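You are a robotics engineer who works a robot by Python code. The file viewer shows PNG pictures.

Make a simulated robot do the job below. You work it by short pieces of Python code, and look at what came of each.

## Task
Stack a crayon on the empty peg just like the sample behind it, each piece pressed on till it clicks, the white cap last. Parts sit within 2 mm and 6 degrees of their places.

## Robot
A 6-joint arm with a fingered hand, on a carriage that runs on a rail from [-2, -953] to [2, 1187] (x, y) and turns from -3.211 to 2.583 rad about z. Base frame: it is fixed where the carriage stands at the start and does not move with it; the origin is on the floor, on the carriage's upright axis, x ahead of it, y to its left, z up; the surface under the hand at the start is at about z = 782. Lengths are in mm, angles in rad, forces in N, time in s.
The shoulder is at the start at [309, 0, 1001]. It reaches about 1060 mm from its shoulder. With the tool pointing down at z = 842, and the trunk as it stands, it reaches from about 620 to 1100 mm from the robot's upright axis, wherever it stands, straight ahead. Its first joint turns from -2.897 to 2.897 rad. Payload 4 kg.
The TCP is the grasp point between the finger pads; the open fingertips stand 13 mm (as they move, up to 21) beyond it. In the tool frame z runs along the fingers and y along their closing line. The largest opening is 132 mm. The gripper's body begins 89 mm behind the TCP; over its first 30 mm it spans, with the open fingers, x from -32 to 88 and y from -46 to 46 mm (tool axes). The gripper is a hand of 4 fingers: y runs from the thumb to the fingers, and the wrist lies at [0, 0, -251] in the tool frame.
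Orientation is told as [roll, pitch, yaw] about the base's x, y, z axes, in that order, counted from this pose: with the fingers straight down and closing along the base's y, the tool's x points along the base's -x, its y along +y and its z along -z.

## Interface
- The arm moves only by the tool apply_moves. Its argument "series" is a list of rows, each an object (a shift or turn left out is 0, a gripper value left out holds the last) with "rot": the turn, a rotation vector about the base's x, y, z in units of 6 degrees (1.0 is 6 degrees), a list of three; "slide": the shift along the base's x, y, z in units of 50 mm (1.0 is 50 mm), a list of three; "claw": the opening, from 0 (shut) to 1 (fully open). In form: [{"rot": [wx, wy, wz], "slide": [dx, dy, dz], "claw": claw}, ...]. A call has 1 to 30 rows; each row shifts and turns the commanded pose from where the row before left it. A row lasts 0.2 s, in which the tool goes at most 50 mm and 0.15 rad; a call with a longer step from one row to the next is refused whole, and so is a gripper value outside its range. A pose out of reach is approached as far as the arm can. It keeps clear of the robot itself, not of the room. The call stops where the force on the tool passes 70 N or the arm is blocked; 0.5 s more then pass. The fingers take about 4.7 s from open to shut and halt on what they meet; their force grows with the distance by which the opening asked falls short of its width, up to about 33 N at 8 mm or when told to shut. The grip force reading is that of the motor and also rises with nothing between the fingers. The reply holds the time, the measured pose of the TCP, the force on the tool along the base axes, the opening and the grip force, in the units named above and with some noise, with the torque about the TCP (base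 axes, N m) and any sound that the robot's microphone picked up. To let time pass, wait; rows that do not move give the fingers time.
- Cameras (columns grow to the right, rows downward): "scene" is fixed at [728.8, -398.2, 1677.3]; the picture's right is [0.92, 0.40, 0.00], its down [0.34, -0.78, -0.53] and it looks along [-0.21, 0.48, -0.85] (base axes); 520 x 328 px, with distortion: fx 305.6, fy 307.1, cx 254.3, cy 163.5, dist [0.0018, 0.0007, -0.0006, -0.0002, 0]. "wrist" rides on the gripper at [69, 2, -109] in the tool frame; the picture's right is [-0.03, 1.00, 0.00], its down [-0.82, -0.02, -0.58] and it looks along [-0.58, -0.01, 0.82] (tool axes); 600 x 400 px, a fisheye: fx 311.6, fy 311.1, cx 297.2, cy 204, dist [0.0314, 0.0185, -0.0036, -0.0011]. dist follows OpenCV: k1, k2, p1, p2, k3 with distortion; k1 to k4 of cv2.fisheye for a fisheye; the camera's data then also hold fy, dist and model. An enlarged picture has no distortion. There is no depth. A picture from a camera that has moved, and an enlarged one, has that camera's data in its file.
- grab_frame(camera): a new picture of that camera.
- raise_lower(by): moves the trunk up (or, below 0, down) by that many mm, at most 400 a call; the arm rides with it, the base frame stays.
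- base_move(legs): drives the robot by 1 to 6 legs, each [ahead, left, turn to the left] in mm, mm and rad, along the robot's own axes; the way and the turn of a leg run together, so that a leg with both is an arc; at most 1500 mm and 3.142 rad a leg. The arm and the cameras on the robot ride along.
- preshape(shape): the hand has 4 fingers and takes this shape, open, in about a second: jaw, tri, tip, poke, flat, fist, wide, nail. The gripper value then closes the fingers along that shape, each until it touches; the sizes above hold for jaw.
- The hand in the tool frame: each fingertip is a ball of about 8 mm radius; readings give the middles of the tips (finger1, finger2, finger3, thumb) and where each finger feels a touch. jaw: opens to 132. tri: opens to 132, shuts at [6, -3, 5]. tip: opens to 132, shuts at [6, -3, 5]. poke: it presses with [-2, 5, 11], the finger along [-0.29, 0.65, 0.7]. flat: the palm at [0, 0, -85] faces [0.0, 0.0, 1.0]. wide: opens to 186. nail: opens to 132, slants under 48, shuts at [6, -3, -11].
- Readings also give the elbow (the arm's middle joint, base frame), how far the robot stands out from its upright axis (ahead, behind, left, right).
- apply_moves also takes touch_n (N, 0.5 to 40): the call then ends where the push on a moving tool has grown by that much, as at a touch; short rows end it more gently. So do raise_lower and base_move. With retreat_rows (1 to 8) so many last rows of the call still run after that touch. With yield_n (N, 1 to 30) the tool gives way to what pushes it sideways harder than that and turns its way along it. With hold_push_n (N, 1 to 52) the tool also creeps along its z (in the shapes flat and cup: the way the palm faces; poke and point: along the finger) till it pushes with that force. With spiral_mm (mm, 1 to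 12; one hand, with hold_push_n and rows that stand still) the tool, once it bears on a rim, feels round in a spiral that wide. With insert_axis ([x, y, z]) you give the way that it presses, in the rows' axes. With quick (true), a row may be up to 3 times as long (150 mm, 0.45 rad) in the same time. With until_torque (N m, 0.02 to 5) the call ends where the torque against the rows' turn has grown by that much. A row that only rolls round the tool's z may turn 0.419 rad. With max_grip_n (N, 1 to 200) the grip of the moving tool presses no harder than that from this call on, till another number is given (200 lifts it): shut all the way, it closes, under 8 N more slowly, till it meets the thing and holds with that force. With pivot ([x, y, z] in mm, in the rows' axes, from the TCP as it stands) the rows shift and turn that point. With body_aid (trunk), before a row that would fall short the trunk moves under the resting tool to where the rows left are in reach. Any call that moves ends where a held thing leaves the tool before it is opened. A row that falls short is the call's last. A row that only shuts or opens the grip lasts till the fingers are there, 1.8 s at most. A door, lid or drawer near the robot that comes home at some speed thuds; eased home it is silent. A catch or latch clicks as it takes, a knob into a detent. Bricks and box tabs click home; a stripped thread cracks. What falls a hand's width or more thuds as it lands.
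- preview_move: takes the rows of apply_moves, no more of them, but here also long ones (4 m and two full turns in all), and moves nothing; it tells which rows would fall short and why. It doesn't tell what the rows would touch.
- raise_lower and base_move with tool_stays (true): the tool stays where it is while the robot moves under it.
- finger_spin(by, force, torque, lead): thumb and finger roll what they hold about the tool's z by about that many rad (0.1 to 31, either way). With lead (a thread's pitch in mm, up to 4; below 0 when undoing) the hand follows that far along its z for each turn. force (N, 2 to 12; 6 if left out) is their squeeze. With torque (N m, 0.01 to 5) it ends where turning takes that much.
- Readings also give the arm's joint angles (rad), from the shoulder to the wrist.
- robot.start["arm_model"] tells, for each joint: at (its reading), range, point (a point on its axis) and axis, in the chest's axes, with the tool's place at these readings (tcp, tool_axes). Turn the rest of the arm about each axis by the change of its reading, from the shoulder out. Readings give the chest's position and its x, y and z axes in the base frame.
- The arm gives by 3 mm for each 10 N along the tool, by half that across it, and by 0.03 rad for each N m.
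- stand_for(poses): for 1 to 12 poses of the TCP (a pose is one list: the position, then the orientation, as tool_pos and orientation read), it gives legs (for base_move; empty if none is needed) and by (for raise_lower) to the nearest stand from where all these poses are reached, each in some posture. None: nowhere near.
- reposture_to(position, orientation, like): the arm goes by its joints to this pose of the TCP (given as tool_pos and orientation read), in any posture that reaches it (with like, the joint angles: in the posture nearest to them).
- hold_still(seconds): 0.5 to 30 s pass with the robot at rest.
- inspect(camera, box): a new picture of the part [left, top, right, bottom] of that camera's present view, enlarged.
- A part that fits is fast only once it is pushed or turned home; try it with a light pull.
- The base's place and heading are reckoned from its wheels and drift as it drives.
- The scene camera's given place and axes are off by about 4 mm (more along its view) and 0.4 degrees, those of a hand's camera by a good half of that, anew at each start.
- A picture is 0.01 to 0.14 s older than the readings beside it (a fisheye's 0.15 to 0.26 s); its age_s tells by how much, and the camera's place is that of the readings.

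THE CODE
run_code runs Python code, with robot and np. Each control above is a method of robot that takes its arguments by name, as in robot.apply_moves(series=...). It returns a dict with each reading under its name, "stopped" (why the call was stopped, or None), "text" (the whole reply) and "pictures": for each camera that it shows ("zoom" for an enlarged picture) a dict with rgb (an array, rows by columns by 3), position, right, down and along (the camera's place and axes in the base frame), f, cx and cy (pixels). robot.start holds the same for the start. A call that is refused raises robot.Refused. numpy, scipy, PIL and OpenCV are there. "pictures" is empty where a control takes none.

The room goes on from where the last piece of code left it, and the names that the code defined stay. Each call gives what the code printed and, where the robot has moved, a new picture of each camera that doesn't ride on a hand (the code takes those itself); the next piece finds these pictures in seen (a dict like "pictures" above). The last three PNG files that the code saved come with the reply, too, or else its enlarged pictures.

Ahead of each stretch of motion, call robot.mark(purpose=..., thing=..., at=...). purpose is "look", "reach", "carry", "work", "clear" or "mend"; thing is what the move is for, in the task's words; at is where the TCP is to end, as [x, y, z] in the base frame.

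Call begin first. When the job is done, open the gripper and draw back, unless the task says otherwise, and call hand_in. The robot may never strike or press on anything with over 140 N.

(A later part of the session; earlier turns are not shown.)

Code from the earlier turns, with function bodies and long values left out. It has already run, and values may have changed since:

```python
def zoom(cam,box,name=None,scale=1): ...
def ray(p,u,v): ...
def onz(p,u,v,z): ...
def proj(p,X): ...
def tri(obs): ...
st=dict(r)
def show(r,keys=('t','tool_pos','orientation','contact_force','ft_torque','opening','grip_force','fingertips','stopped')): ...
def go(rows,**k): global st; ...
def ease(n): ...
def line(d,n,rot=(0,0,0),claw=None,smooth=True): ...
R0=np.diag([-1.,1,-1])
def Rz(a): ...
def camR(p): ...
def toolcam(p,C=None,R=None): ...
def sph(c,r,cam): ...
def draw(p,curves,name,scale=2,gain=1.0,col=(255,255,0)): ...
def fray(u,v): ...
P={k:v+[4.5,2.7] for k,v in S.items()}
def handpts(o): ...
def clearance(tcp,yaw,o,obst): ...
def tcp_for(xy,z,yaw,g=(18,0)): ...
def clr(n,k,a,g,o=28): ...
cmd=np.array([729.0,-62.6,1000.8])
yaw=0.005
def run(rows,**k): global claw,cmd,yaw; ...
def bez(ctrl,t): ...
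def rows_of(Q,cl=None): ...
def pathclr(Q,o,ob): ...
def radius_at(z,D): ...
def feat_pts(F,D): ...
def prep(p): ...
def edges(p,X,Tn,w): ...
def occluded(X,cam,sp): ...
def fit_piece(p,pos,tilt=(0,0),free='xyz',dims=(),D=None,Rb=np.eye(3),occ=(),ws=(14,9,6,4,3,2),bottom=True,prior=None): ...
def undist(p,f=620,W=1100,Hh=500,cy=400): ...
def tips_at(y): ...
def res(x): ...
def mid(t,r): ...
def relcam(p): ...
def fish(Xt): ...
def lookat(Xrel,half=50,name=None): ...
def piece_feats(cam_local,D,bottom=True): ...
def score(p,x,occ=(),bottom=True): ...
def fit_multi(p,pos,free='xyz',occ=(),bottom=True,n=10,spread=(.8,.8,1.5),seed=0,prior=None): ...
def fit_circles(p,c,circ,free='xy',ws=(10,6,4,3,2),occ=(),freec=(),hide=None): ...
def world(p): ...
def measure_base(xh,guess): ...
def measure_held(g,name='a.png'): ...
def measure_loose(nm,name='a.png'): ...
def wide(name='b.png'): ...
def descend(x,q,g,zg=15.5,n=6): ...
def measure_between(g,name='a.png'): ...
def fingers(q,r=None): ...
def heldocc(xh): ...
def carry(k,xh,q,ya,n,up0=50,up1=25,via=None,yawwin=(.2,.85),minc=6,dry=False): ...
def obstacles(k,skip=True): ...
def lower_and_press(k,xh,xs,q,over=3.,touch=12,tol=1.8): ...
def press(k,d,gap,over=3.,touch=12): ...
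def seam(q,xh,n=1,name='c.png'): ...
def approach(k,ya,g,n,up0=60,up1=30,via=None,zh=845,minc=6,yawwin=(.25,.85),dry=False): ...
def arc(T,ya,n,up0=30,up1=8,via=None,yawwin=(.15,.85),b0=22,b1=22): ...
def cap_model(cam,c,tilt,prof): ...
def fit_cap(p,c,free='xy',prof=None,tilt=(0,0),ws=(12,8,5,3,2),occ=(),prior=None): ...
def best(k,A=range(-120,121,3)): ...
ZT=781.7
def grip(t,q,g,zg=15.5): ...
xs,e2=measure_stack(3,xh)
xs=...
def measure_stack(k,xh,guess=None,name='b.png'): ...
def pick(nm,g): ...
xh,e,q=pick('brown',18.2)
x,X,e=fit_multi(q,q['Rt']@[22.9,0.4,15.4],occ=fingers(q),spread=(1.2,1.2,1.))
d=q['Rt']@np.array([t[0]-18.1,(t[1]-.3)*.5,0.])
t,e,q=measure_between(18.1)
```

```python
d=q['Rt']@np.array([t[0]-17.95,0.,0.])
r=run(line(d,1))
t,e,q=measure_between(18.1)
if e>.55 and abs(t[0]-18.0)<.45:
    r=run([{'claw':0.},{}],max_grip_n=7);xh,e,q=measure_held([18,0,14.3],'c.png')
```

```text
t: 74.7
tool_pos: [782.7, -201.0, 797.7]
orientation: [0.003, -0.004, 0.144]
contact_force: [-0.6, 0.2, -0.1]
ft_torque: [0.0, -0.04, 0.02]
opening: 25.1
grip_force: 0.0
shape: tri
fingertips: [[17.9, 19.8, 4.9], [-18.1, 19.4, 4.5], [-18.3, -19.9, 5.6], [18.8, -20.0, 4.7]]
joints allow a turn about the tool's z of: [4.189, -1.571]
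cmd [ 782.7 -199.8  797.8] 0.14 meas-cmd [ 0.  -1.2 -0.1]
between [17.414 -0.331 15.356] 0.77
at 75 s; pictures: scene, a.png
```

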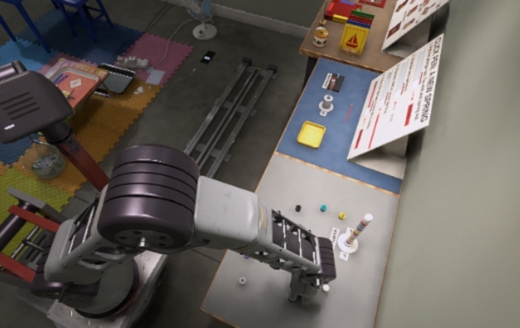

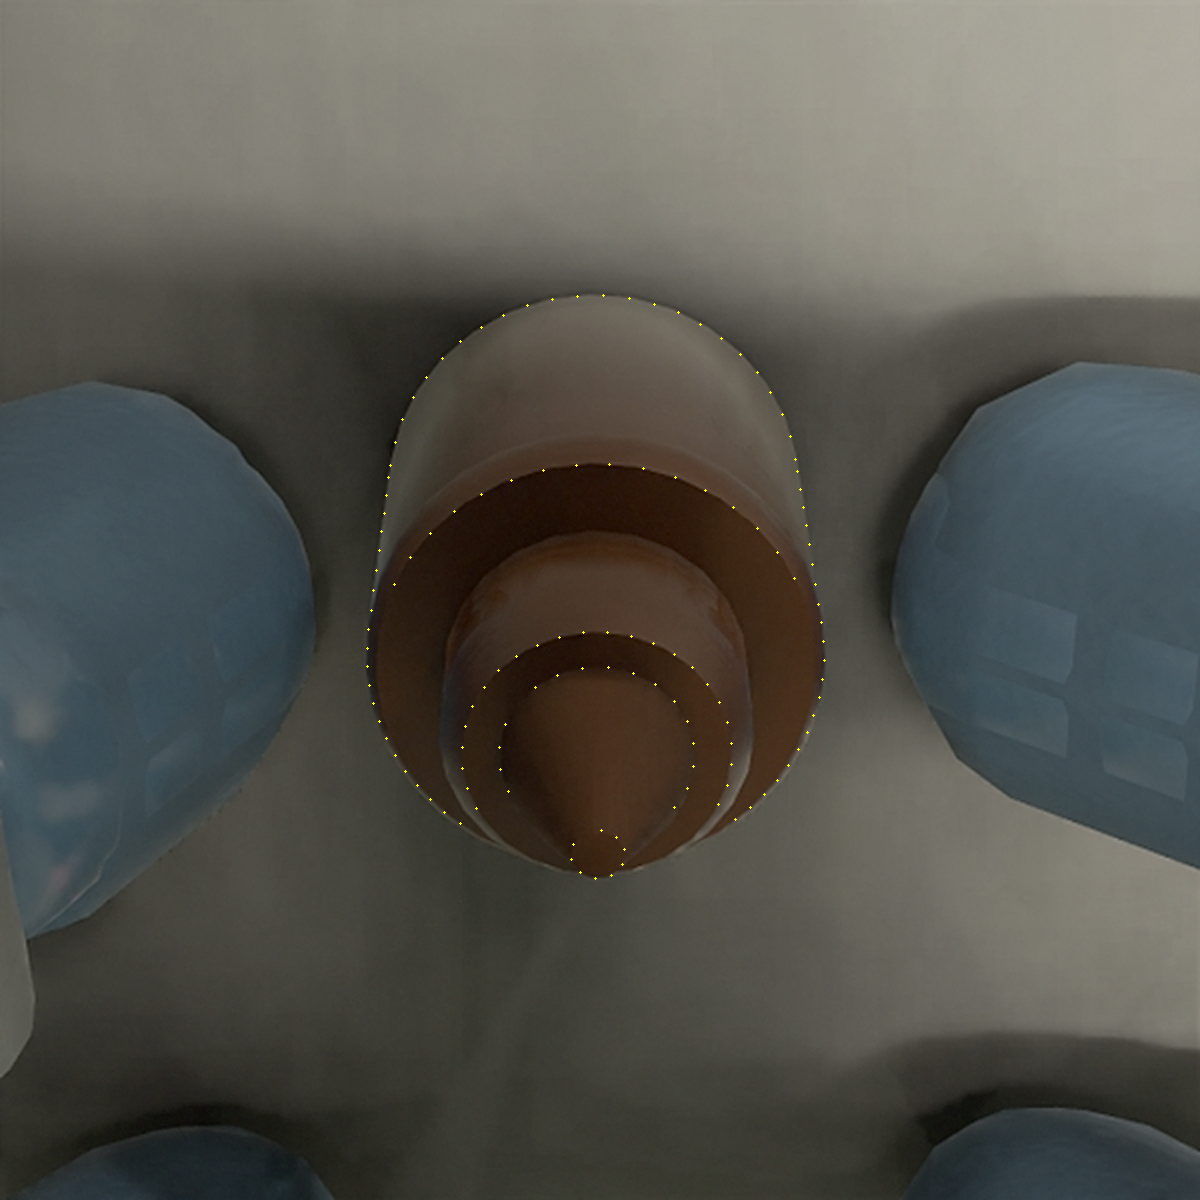

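```python
r=run([{'claw':0.},{}],max_grip_n=5);xh,e,q=measure_held([17.4,0,14.6],'c.png')
```

```text
t: 76.9
tool_pos: [782.7, -200.9, 797.6]
orientation: [0.003, -0.002, 0.144]
contact_force: [-0.5, -0.1, -0.1]
mean force: [-0.15, -0.06, 0.09]
ft_torque: [0.0, -0.02, -0.01]
opening: 8.7
grip_force: 4.8
shape: tri
fingertips: [[17.6, 15.9, 5.9], [-18.4, 6.7, 5.2], [-19.3, -5.4, 4.9], [19.2, -13.3, 5.3]]
touch: [[16.7, 9.0, 5.0], -, -, [17.0, -8.2, 5.3]]
joints allow a turn about the tool's z of: [4.189, -1.571]
cmd [ 782.7 -199.8  797.8] 0.14 meas-cmd [ 0.  -1.1 -0.2]
held [-15.753  -1.156 -15.389   0.008   0.003] 0.78 [15.776  0.982 15.378]
at 77 s; pictures: scene, c.png
```

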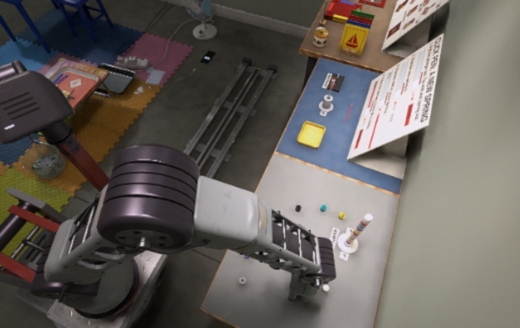

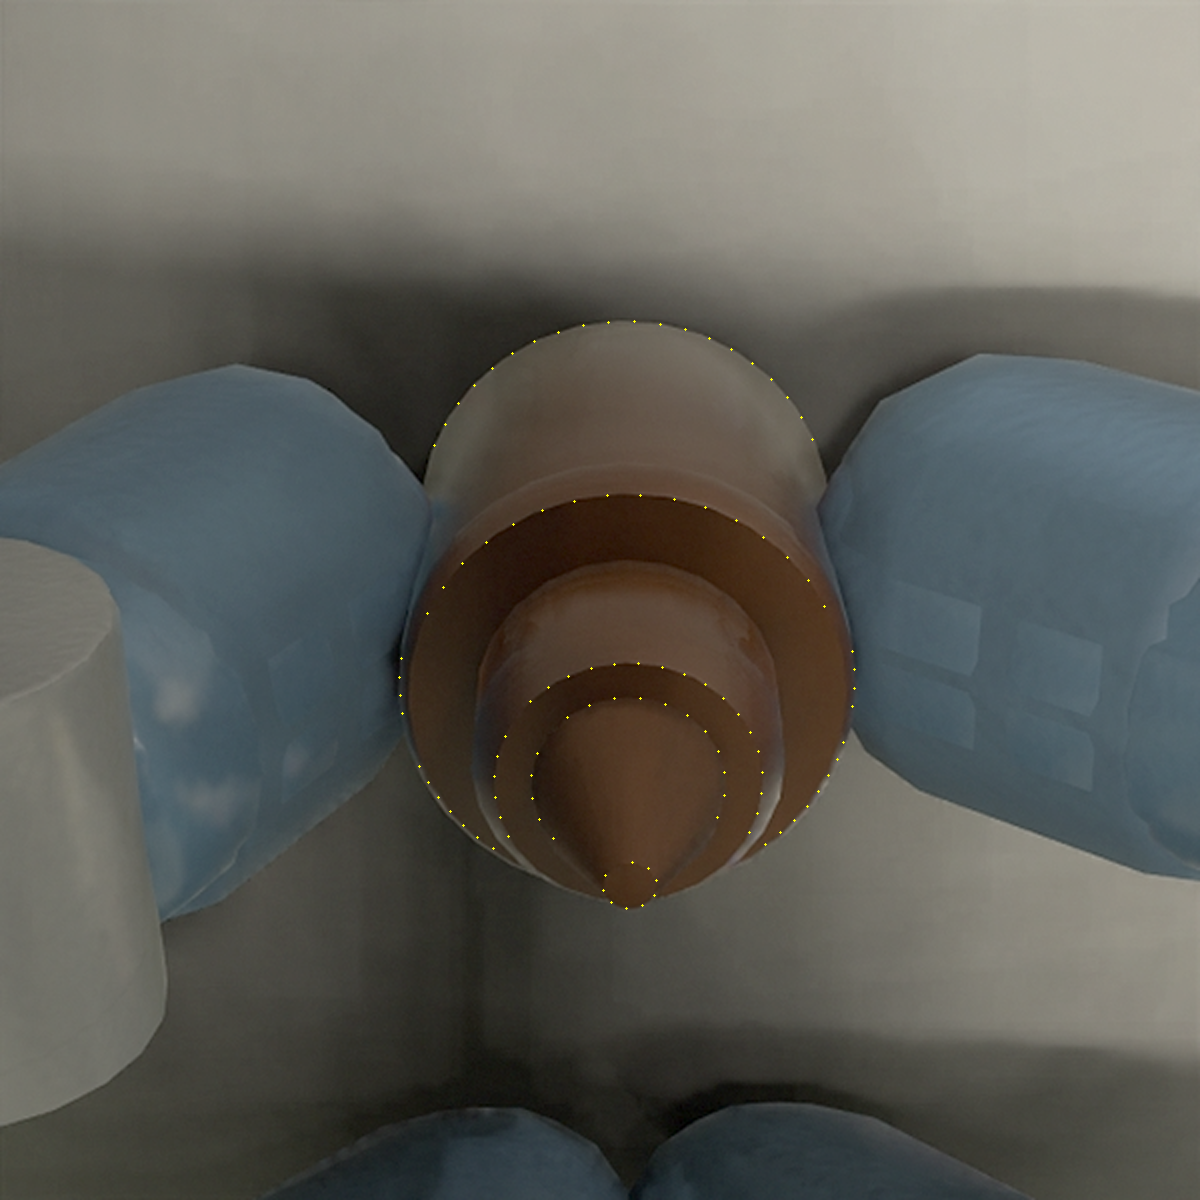

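```python
r=carry(4,xh,q,np.radians(22),13,78,7,yawwin=(0,1),minc=6)
xh,e,q=measure_held(q['Rt'].T@xh[:3]);xs,e2=measure_stack(4,xh)
if e>.55 and e2>.55:
    xh,xs,q=lower_and_press(4,xh,xs,q,over=3.2);seam(q,xh,2)
```

```text
clearances [(30.0, 'red_t'), (32.0, 'red_t'), (34.0, 'white'), (37.0, 'white'), (48.0, 'white'), (65.0, 'white_t'), (74.0, 'stack_t'), (61.0, 'stack_t'), (46.0, 'stack_t'), (30.0, 'stack_t'), (23.0, 'stack_t'), (20.0, 'stack_t'), (13.0, 'stack_t'), (9.0, 'stack_t')] [12.006 22.873 24.957  0.044]
piece: distance from stack axis, height over its tip [[127.0, -104.0], [127.0, -100.0], [127.0, -88.0], [127.0, -71.0], [127.0, -50.0], [127.0, -25.0], [114.0, -2.0], [90.0, 11.0], [65.0, 18.0], [41.0, 22.0], [20.0, 22.0], [4.0, 18.0], [1.0, 9.0], [1.0, 5.0]]
t: 79.9
tool_pos: [721.6, -85.8, 908.4]
orientation: [0.0, -0.002, 0.385]
contact_force: [-0.9, -0.8, -0.3]
ft_torque: [-0.02, -0.01, 0.03]
opening: 8.6
grip_force: 2.7
shape: tri
fingertips: [[17.6, 15.9, 5.9], [-18.4, 6.7, 5.2], [-19.3, -5.4, 4.9], [19.2, -13.3, 5.3]]
touch: [[17.0, 9.9, 5.2], -, -, [17.3, -8.8, 5.7]]
joints allow a turn about the tool's z of: [4.189, -1.571]
cmd [721.6 -83.4 906.8] 0.384 meas-cmd [ 0.  -2.4  1.6]
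held [-14.874  -4.975 -15.466   0.003   0.002] 0.82 [15.674  0.965 15.446]
stack [-16.051  -3.689 -54.495] 0.79 79 world [705.714 -89.38  853.999] | err [-1.177  1.285] to seat 21.03
t: 80.8
tool_pos: [722.1, -84.5, 896.3]
orientation: [0.0, -0.002, 0.385]
contact_force: [-1.1, -0.2, -0.1]
ft_torque: [-0.01, 0.01, -0.03]
opening: 8.6
grip_force: 3.1
shape: tri
fingertips: [[17.6, 15.9, 5.9], [-18.4, 6.7, 5.2], [-19.3, -5.4, 4.9], [19.2, -13.3, 5.3]]
touch: [[16.8, 9.6, 4.7], -, -, [17.5, -8.2, 3.9]]
joints allow a turn about the tool's z of: [4.189, -1.571]
cmd [720.4 -82.1 896.2] 0.384 meas-cmd [ 1.7 -2.4  0.1]
held [-14.865  -4.945 -15.503   0.004   0.002] 0.79 [15.66   0.964 15.479]
stack [-15.63   -5.546 -43.808] 0.86 62 world [705.994 -90.011 852.997] | err [-0.765 -0.601] to seat 10.3
t: 82.4
tool_pos: [718.7, -84.2, 883.7]
orientation: [0.0, -0.002, 0.385]
contact_force: [-1.4, -1.2, 2.2]
ft_torque: [-0.02, 0.03, 0.0]
opening: 8.0
grip_force: 3.0
shape: tri
fingertips: [[17.5, 14.9, 5.0], [-18.4, 6.7, 5.2], [-19.3, -5.4, 4.9], [19.2, -13.3, 5.3]]
touch: [[16.1, 9.1, 4.5], -, -, [17.3, -8.4, 5.0]]
joints allow a turn about the tool's z of: [4.189, -1.571]
cmd [719.7 -82.7 882.7] 0.384 meas-cmd [-1.  -1.5  1. ]
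held [-12.973  -4.61   -9.798   0.021  -0.067] 0.36 [13.772  0.568  9.775]
piece world [706.407 -88.974 874.26 ] wanted z 871.7
bottoms of the pieces below, from this one: [-21.052 -39.655] 1.03
at 82 s; pictures: scene, a.png, b.png, c.png
```

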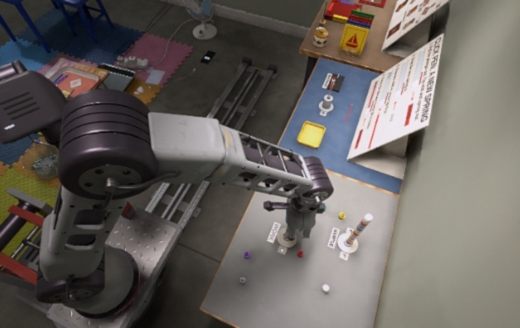

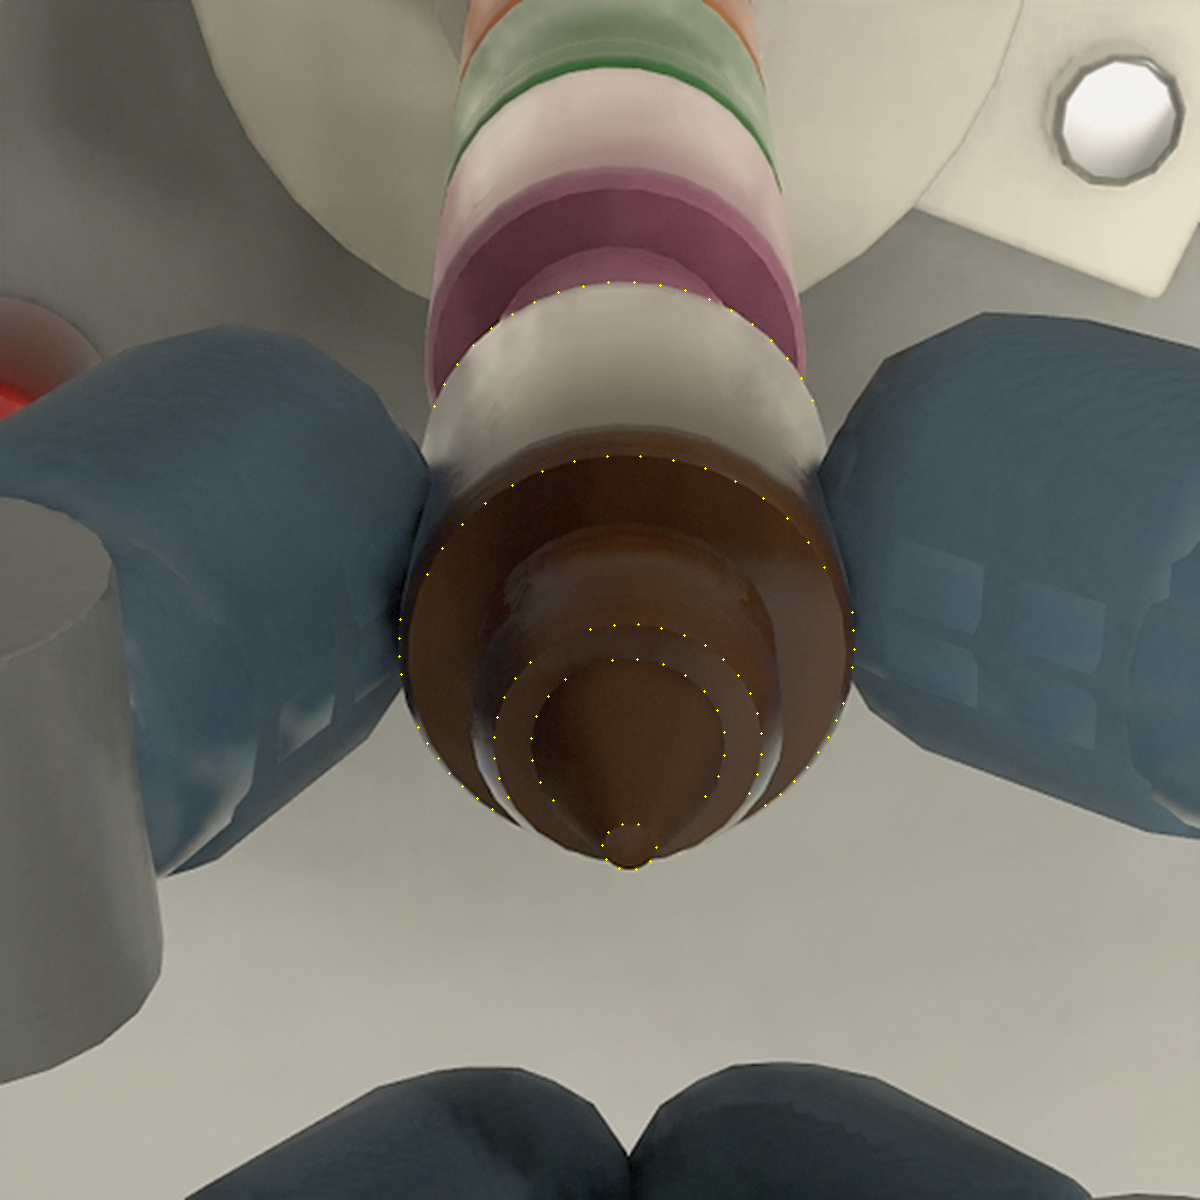

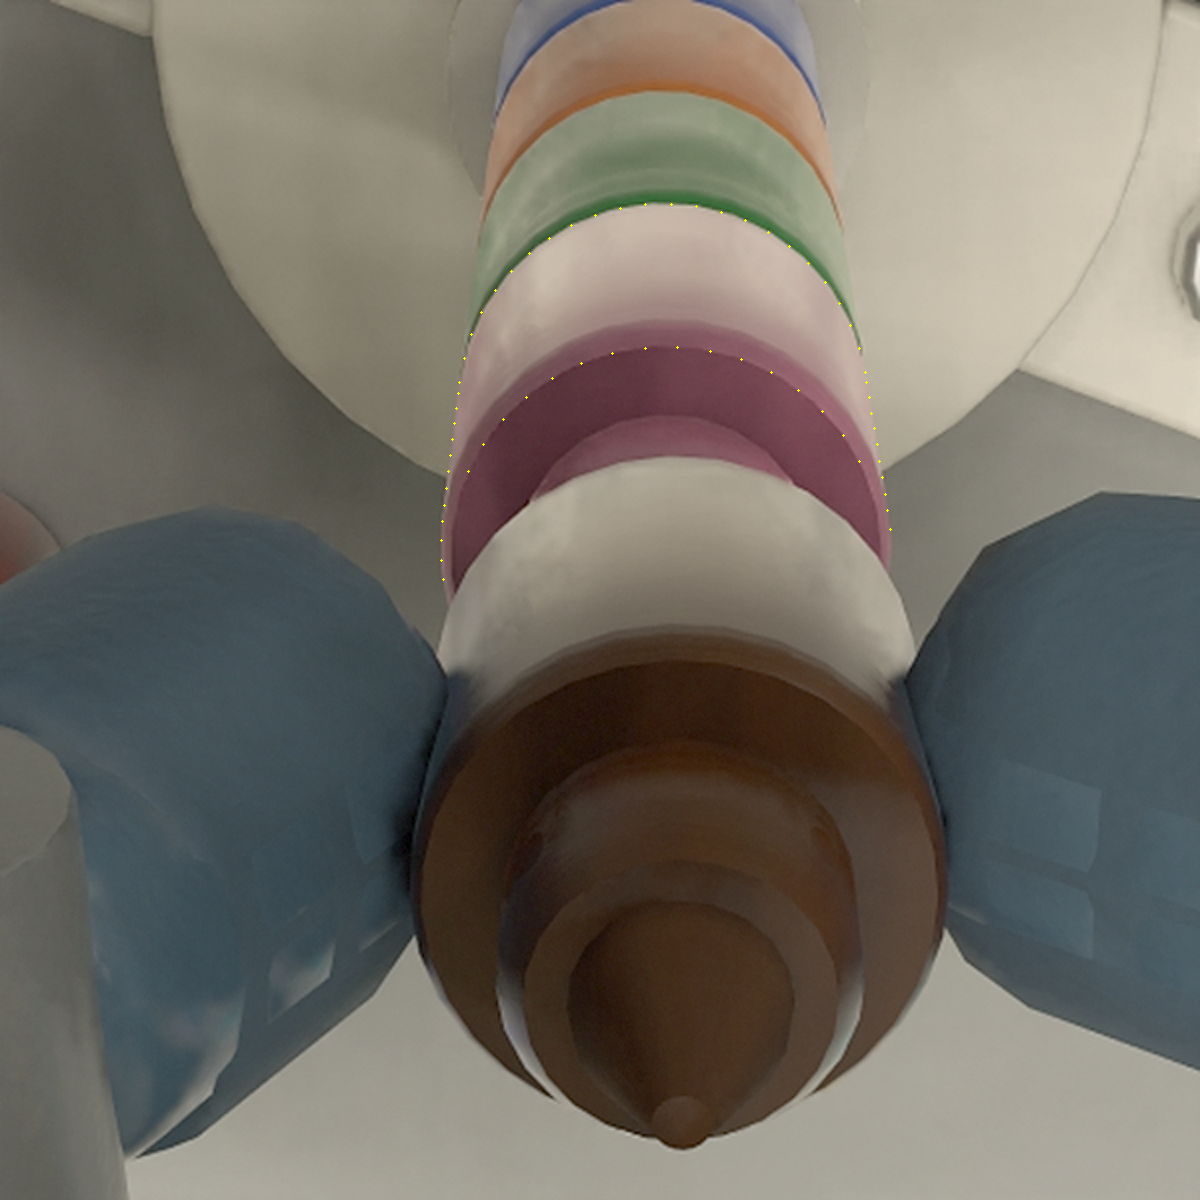

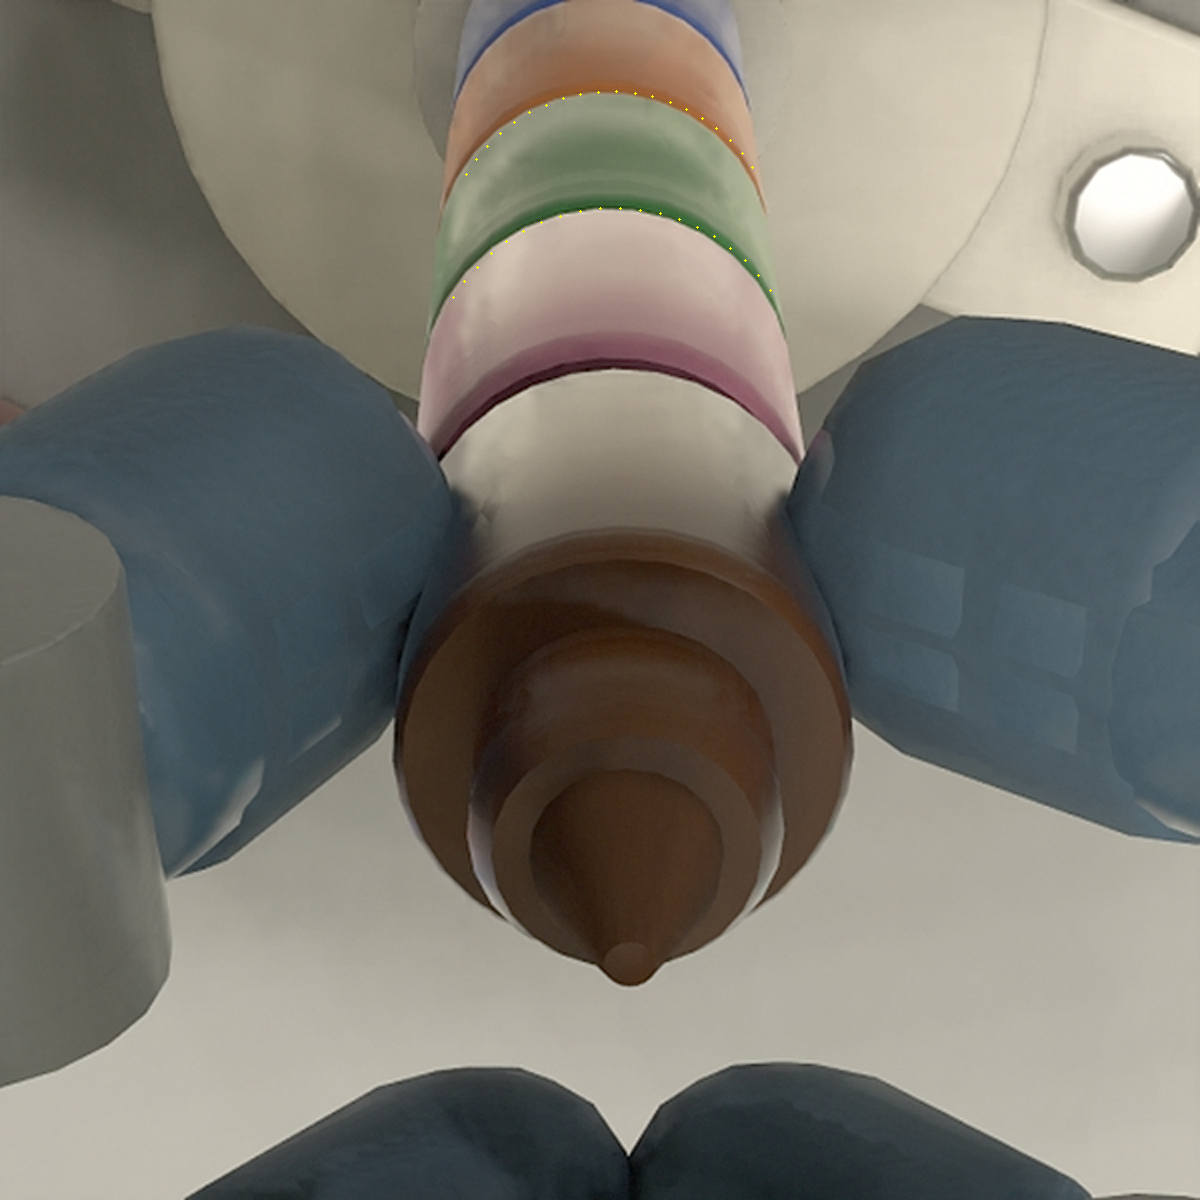

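```python
x,X,e=fit_multi(q,q['Rt']@[13.5,0.5,11.],free='xyzab',occ=fingers(q),n=20);t=q['Rt'].T@x[:3];print(x,t,e)
assert e>.55
d=q['Rt']@(t-[18.0,0.3,16.])*[.85,.85,1];print(d)
robot.mark(purpose="mend",thing="brown piece",at=[float(x) for x in cmd+d])
r=run([{'claw':25/132}]+line(d,2))
t,e,q=measure_between(18.)
```

```text
[-12.359  -4.373 -12.224  -0.009   0.007] [13.119  0.556 12.202] 0.77
[3.763 1.749 3.806]
t: 84.5
tool_pos: [723.3, -82.8, 887.0]
orientation: [0.0, -0.004, 0.385]
contact_force: [-0.2, -0.3, -1.2]
ft_torque: [-0.01, 0.01, -0.01]
opening: 24.6
grip_force: 0.0
shape: tri
fingertips: [[17.6, 20.5, 5.8], [-18.2, 19.6, 4.4], [-18.3, -19.8, 5.9], [19.4, -20.6, 4.9]]
joints allow a turn about the tool's z of: [4.189, -1.571]
cmd [723.4 -81.  886.6] 0.384 meas-cmd [-0.1 -1.8  0.4]
between [17.343  0.093 13.602] 0.74
at 84 s; pictures: scene, a.png
```

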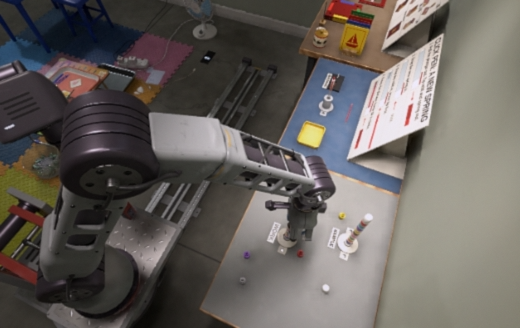

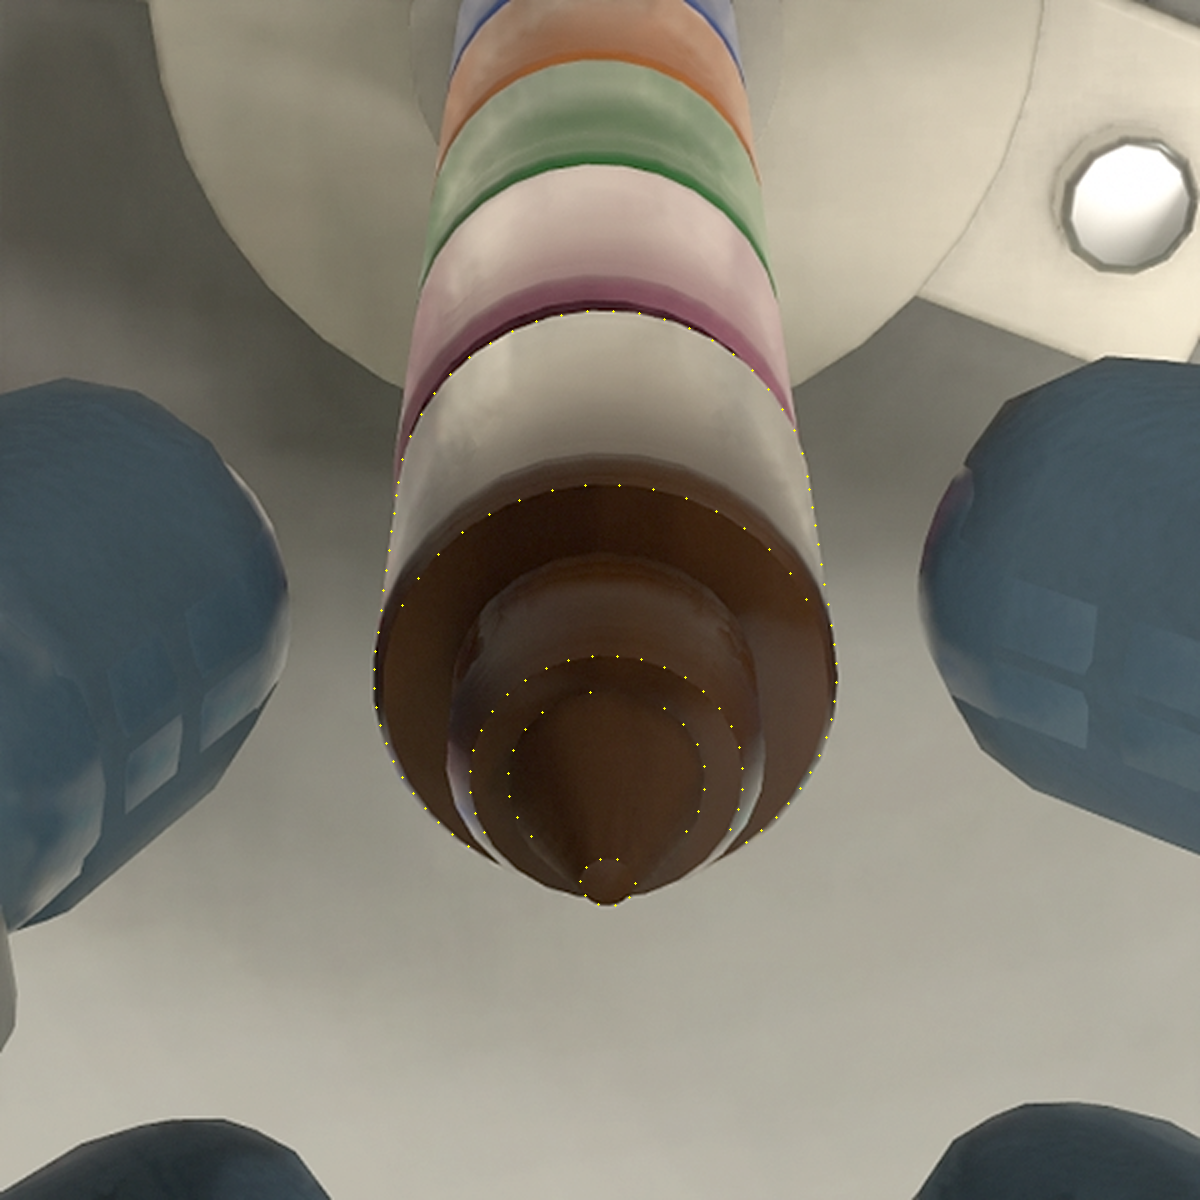

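```python
def seam(q,xh,n=1,name='c.png'):
    circ=[(9,.35-18*(i+1),1.0) for i in range(n)]
    x,X,e=fit_circles(q,xh[:3],circ,free='',freec=[(i,1) for i in range(n)],ws=(12,8,5,3,2),occ=fingers(q));draw(q,[X],name,gain=1.5)
    print('bottoms of the pieces below, from this one:',x[3:]-.35,e);return -(x[3]-.35)-18
robot.mark(purpose="work",thing="brown piece",at=[float(cmd[0]),float(cmd[1]),float(cmd[2]-4)])
r=run([{'claw':0.},{}],max_grip_n=12)
xh,e,q=measure_held([17.3,0,12.5]);gap=seam(q,xh,2,'b.png')
if e>.55 and abs(np.hypot(*xh[:2])-18)<2.5:
    r=run(line([0,0,-(np.clip(gap,2,4)+2.7)],4,smooth=False),touch_n=10)
    xh,e,q=measure_held(q['Rt'].T@xh[:3]-[0,0,.7]);seam(q,xh,2)
```

```text
t: 86.6
tool_pos: [723.2, -82.8, 886.8]
orientation: [0.0, -0.004, 0.385]
contact_force: [0.1, 0.5, -0.1]
mean force: [-0.01, -0.02, 0.01]
ft_torque: [-0.02, 0.01, -0.02]
opening: 7.1
grip_force: 10.4
shape: tri
fingertips: [[17.6, 13.1, 5.3], [-18.8, 6.2, 5.3], [-18.1, -4.8, 5.7], [19.4, -13.0, 5.5]]
touch: [[19.2, 9.2, 5.1], -, -, [19.6, -8.8, 5.0]]
joints allow a turn about the tool's z of: [4.189, -1.571]
cmd [723.4 -81.  886.6] 0.384 meas-cmd [-0.2 -1.8  0.2]
held [-16.881  -6.559 -13.592  -0.     -0.001] 0.78 [18.148  0.193 13.54 ]
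bottoms of the pieces below, from this one: [-18.978 -36.923] 0.72
t: 87.7
tool_pos: [724.2, -82.0, 884.3]
orientation: [0.0, -0.002, 0.385]
contact_force: [-0.5, -1.1, 7.0]
ft_torque: [-0.06, 0.17, 0.0]
opening: 6.9
grip_force: 12.2
shape: tri
fingertips: [[17.6, 13.1, 5.3], [-18.8, 6.2, 5.3], [-17.6, -4.3, 3.3], [19.4, -13.0, 5.5]]
touch: [[18.3, 9.5, 5.1], -, -, [18.6, -8.1, 5.4]]
joints allow a turn about the tool's z of: [4.189, -1.571]
heard: snap
cmd [723.4 -81.  881.9] 0.384 meas-cmd [ 0.8 -1.   2.4]
held [-17.178  -6.594 -12.354  -0.01    0.007] 0.78 [18.412  0.316 12.332]
bottoms of the pieces below, from this one: [-18.522 -37.269] 0.53
at 88 s; pictures: scene, b.png, a.png, c.png
```

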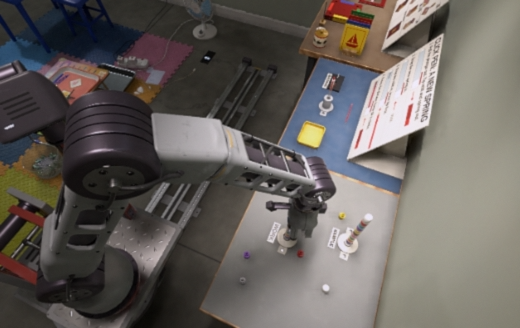

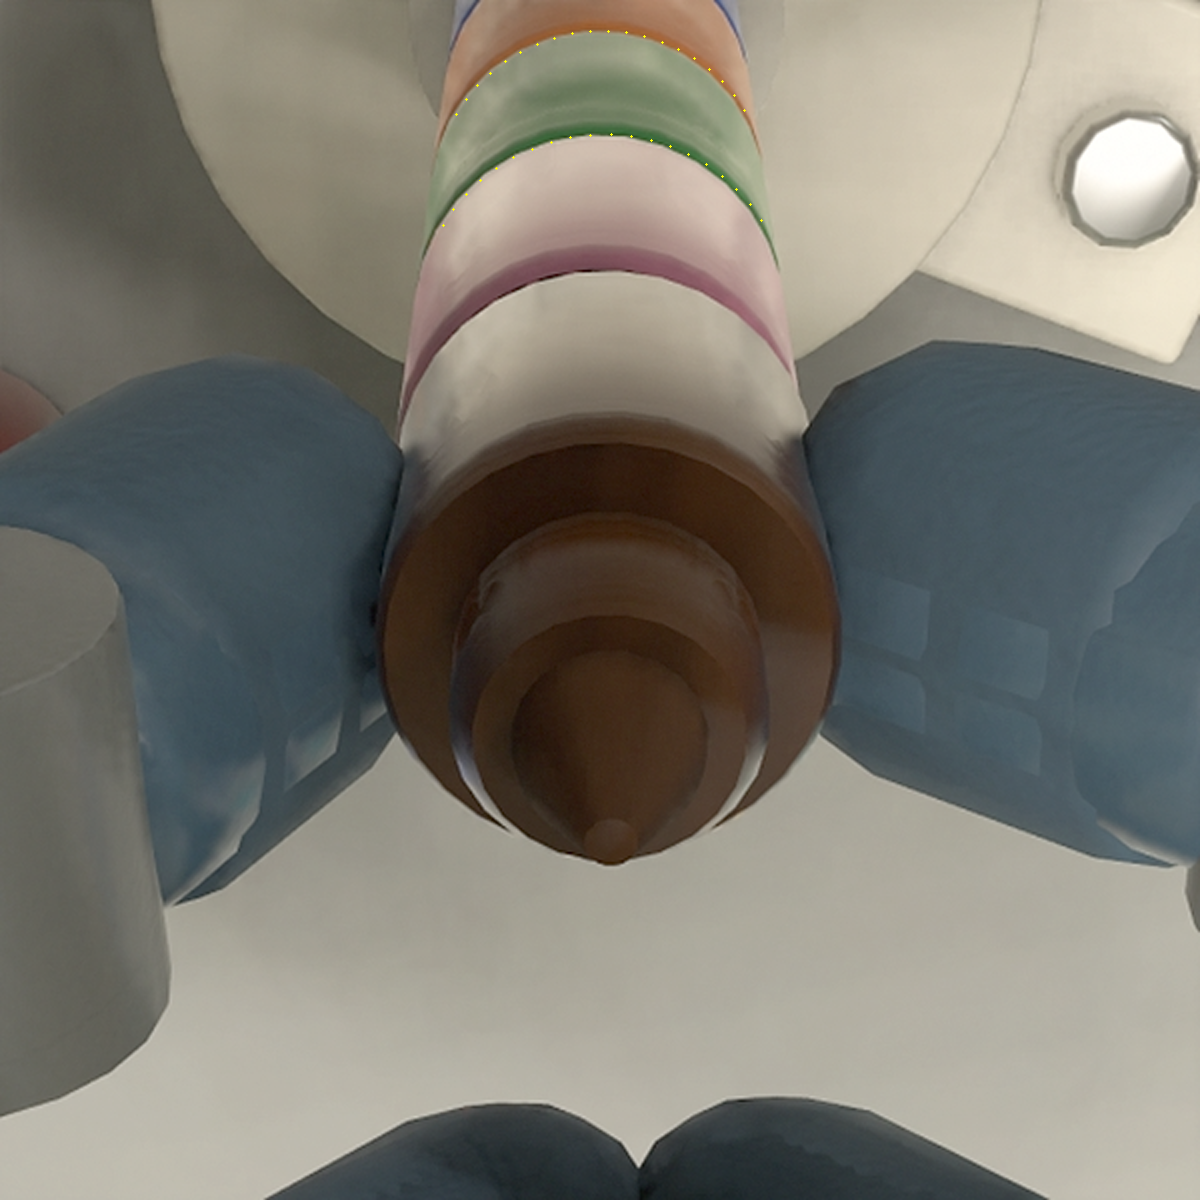

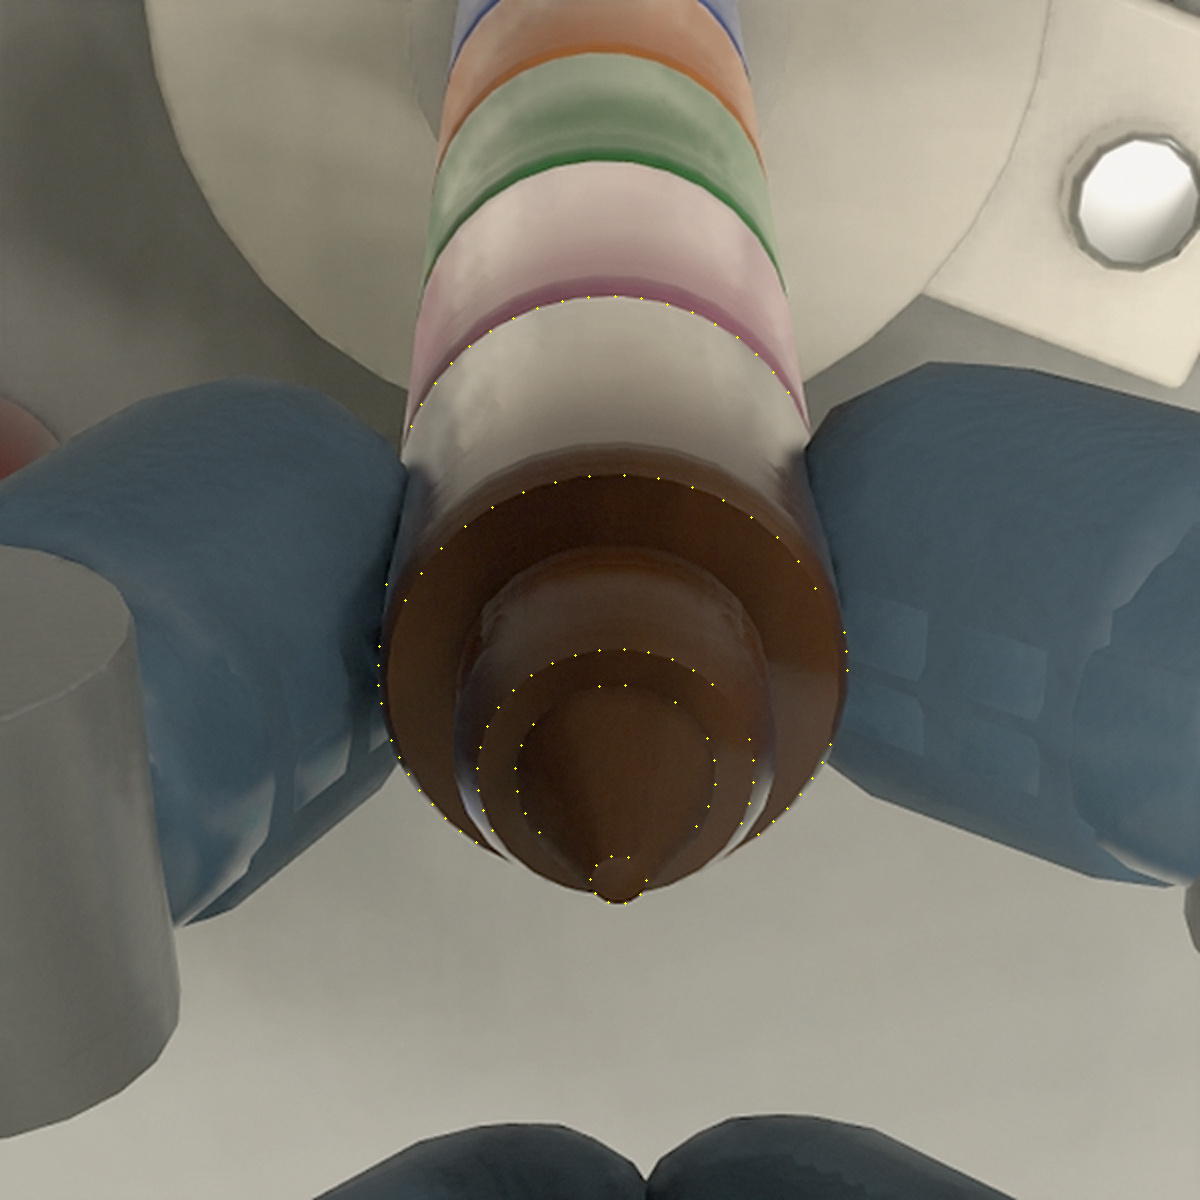

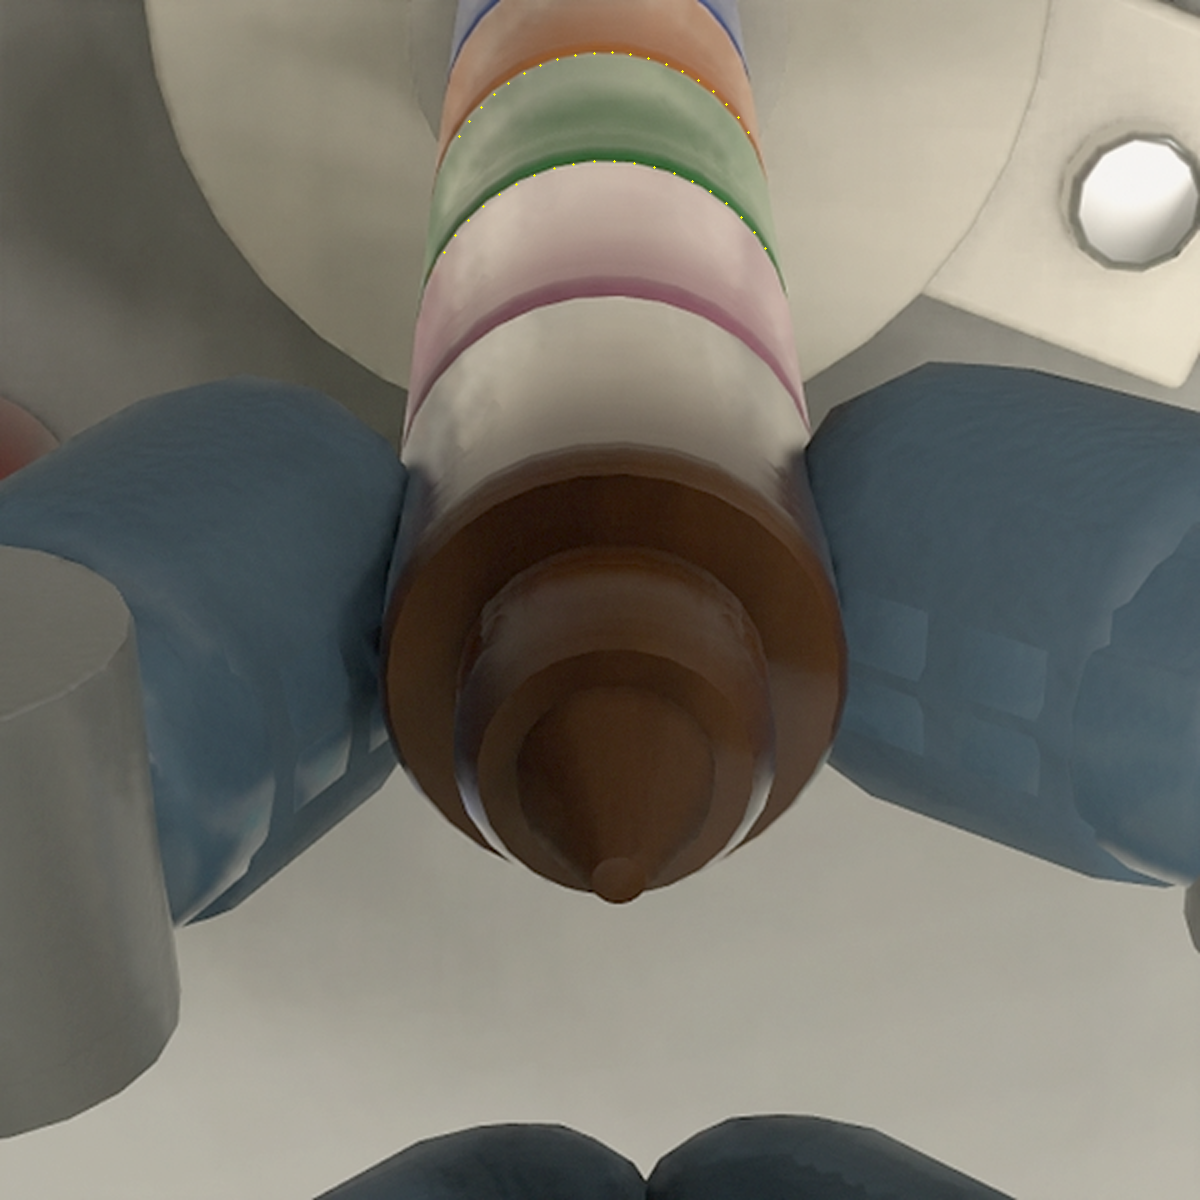

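```python
P['sample']=np.array([875.6,-33.8])
print([(a,clr('yellow',5,a,18)) for a in range(36,70,4)])
ya=np.radians(54)
via=[[715,-10,925],[790,95,900]]
Q=approach(5,ya,18,16,30,20,via=via,yawwin=(0,.9),dry=True)
for x in list(Q[8::2])+[Q[-1]-[0,0,48,0]]:
    s=robot.stand_for(poses=[[float(x[0]),float(x[1]),float(x[2]),0,0,float(x[3])]]);print(x.round(1),s['legs'],s['by'])
print(robot.preview_move(series=rows_of(Q)+[{'slide':[0,0,-48/50]}])['text'])
s=robot.stand_for(poses=[[835.3,-103.9,796.6,0,0,0.628]]);print('blue pose, done before',s['legs'],s['by'])
zoom('scene',[250,140,380,250],'c.png',2);
```

```text
[(36, (10.0, 'sample')), (40, (12.0, 'sample')), (44, (14.0, 'sample')), (48, (17.0, 'sample')), (52, (20.0, 'sample')), (56, (18.0, 'teal')), (60, (15.0, 'teal_t')), (64, (13.0, 'teal_t')), (68, (11.0, 'teal_t'))]
clearances [(4.0, 'stack'), (4.0, 'stack'), (4.0, 'stack'), (8.0, 'stack_t'), (6.0, 'stack_t'), (11.0, 'stack_t'), (31.0, 'stack_t'), (55.0, 'stack_t'), (48.0, 'sample'), (42.0, 'sample'), (38.0, 'sample'), (28.0, 'sample'), (24.0, 'sample'), (21.0, 'sample'), (21.0, 'sample'), (21.0, 'sample'), (21.0, 'sample')] [22.067 23.097 16.603  0.07 ]
[[723.4 -81.  881.9   0.4]
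 [723.4 -81.  885.1   0.4]
 [723.4 -81.  894.2   0.4]
 [723.4 -81.  908.4   0.4]
 [723.7 -70.7 921.1   0.4]
 [727.7 -49.4 923.1   0.5]
 [735.6 -26.5 921.9   0.5]
 [747.2  -3.4 919.3   0.6]
 [762.4  18.4 915.9   0.7]
 [781.   37.4 911.9   0.8]
 [802.2  51.5 907.1   0.8]
 [824.3  58.6 900.2   0.9]
 [842.1  58.1 888.2   0.9]
 [849.   55.5 871.6   0.9]
 [849.4  55.3 857.4   0.9]
 [849.4  55.3 848.2   0.9]
 [849.4  55.3 845.    0.9]]
[762.4  18.4 915.9   0.7] [] 0.0
[802.2  51.5 907.1   0.8] [[0.8, 70.4, 0.0]] 0.0
[842.1  58.1 888.2   0.9] [[1.3, 142.5, 0.0]] 0.0
[849.4  55.3 857.4   0.9] [[1.3, 142.5, 0.0]] 0.0
[849.4  55.3 845.    0.9] [[1.3, 142.5, 0.0]] 0.0
[849.4  55.3 797.    0.9] [[1.3, 142.5, 0.0]] 0.0
every row is in reach
fingertips at the last pose, as now bent (base frame): [[827.0, 48.0, 792.0], [855.0, 72.0, 792.0], [863.0, 66.0, 793.0], [849.0, 30.0, 792.0]]
blue pose, done before [] 0.0
at 88 s; pictures: scene, c.png
```

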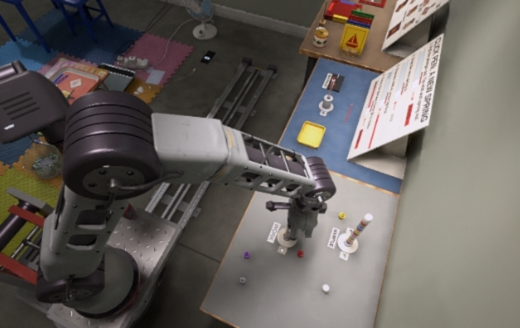

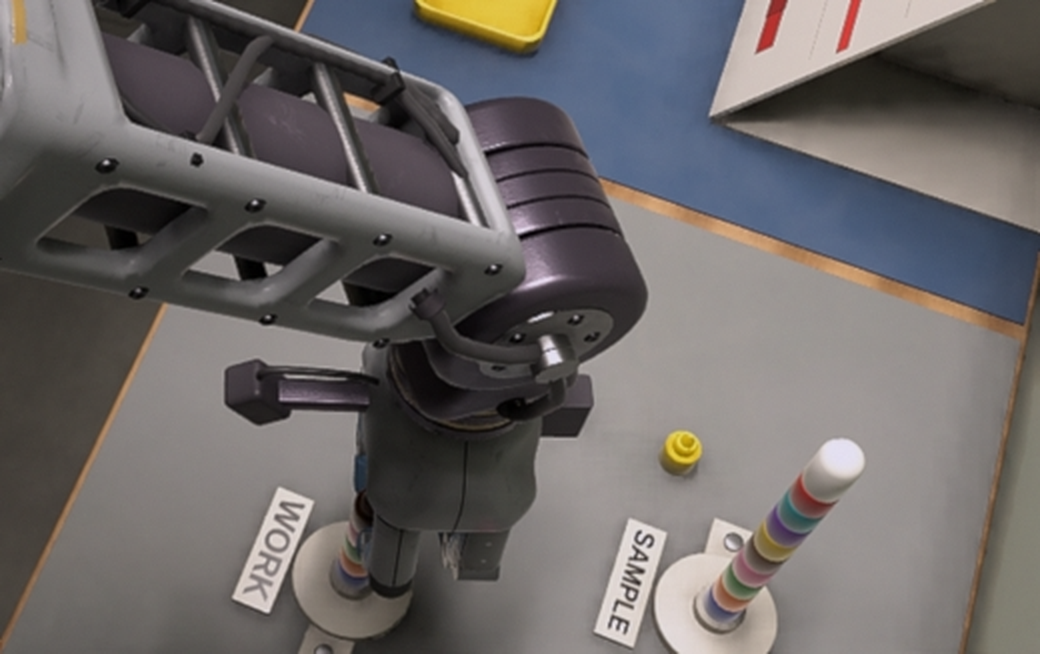

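```python
r=approach(5,ya,18,16,35,20,via=via,yawwin=(0,.9))
x,e,q=measure_loose('yellow');wide()
BIAS=np.array([-.4,-1.5,-.3])
def arm_err(q): return (q['tcp']+st['tool_pos'])/2-cmd-BIAS
print(arm_err(q))
```

```text
clearances [(4.0, 'stack'), (4.0, 'stack'), (4.0, 'stack'), (8.0, 'stack_t'), (10.0, 'stack_t'), (12.0, 'stack_t'), (29.0, 'stack_t'), (54.0, 'stack_t'), (49.0, 'sample'), (42.0, 'sample'), (38.0, 'sample'), (28.0, 'sample'), (24.0, 'sample'), (21.0, 'sample'), (21.0, 'sample'), (21.0, 'sample'), (21.0, 'sample')] [22.615 23.716 17.26   0.071]
t: 90.0
tool_pos: [722.6, -81.8, 885.8]
orientation: [0.0, -0.004, 0.385]
contact_force: [0.2, 0.6, 0.1]
mean force: [-0.18, -0.13, 0.31]
ft_torque: [0.02, 0.0, -0.02]
opening: 30.6
grip_force: 0.0
shape: tri
fingertips: [[18.0, 23.1, 4.7], [-18.3, 23.6, 5.4], [-18.8, -23.2, 5.4], [19.3, -23.0, 5.0]]
joints allow a turn about the tool's z of: [4.189, -1.571]
cmd [723.4 -81.  881.9] 0.384 meas-cmd [-0.8 -0.8  3.9]
t: 93.6
tool_pos: [849.8, 53.9, 843.8]
orientation: [0.0, 0.005, 0.941]
contact_force: [0.0, -0.5, -0.1]
ft_torque: [-0.01, -0.02, -0.01]
opening: 30.3
grip_force: 0.1
shape: tri
fingertips: [[18.0, 23.1, 4.7], [-18.3, 23.6, 5.4], [-18.8, -23.2, 5.4], [19.3, -23.0, 5.0]]
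joints allow a turn about the tool's z of: [4.712, -1.047]
cmd [849.4  55.3 845. ] 0.942 meas-cmd [ 0.4 -1.4 -1.2]
yellow [-11.316 -14.6   -63.773] 0.76 tool [18.165  0.436 63.859] world [837.264  39.317 781.002]
[ 0.21   0.146 -0.413]
at 94 s; pictures: scene, a.png, b.png
```

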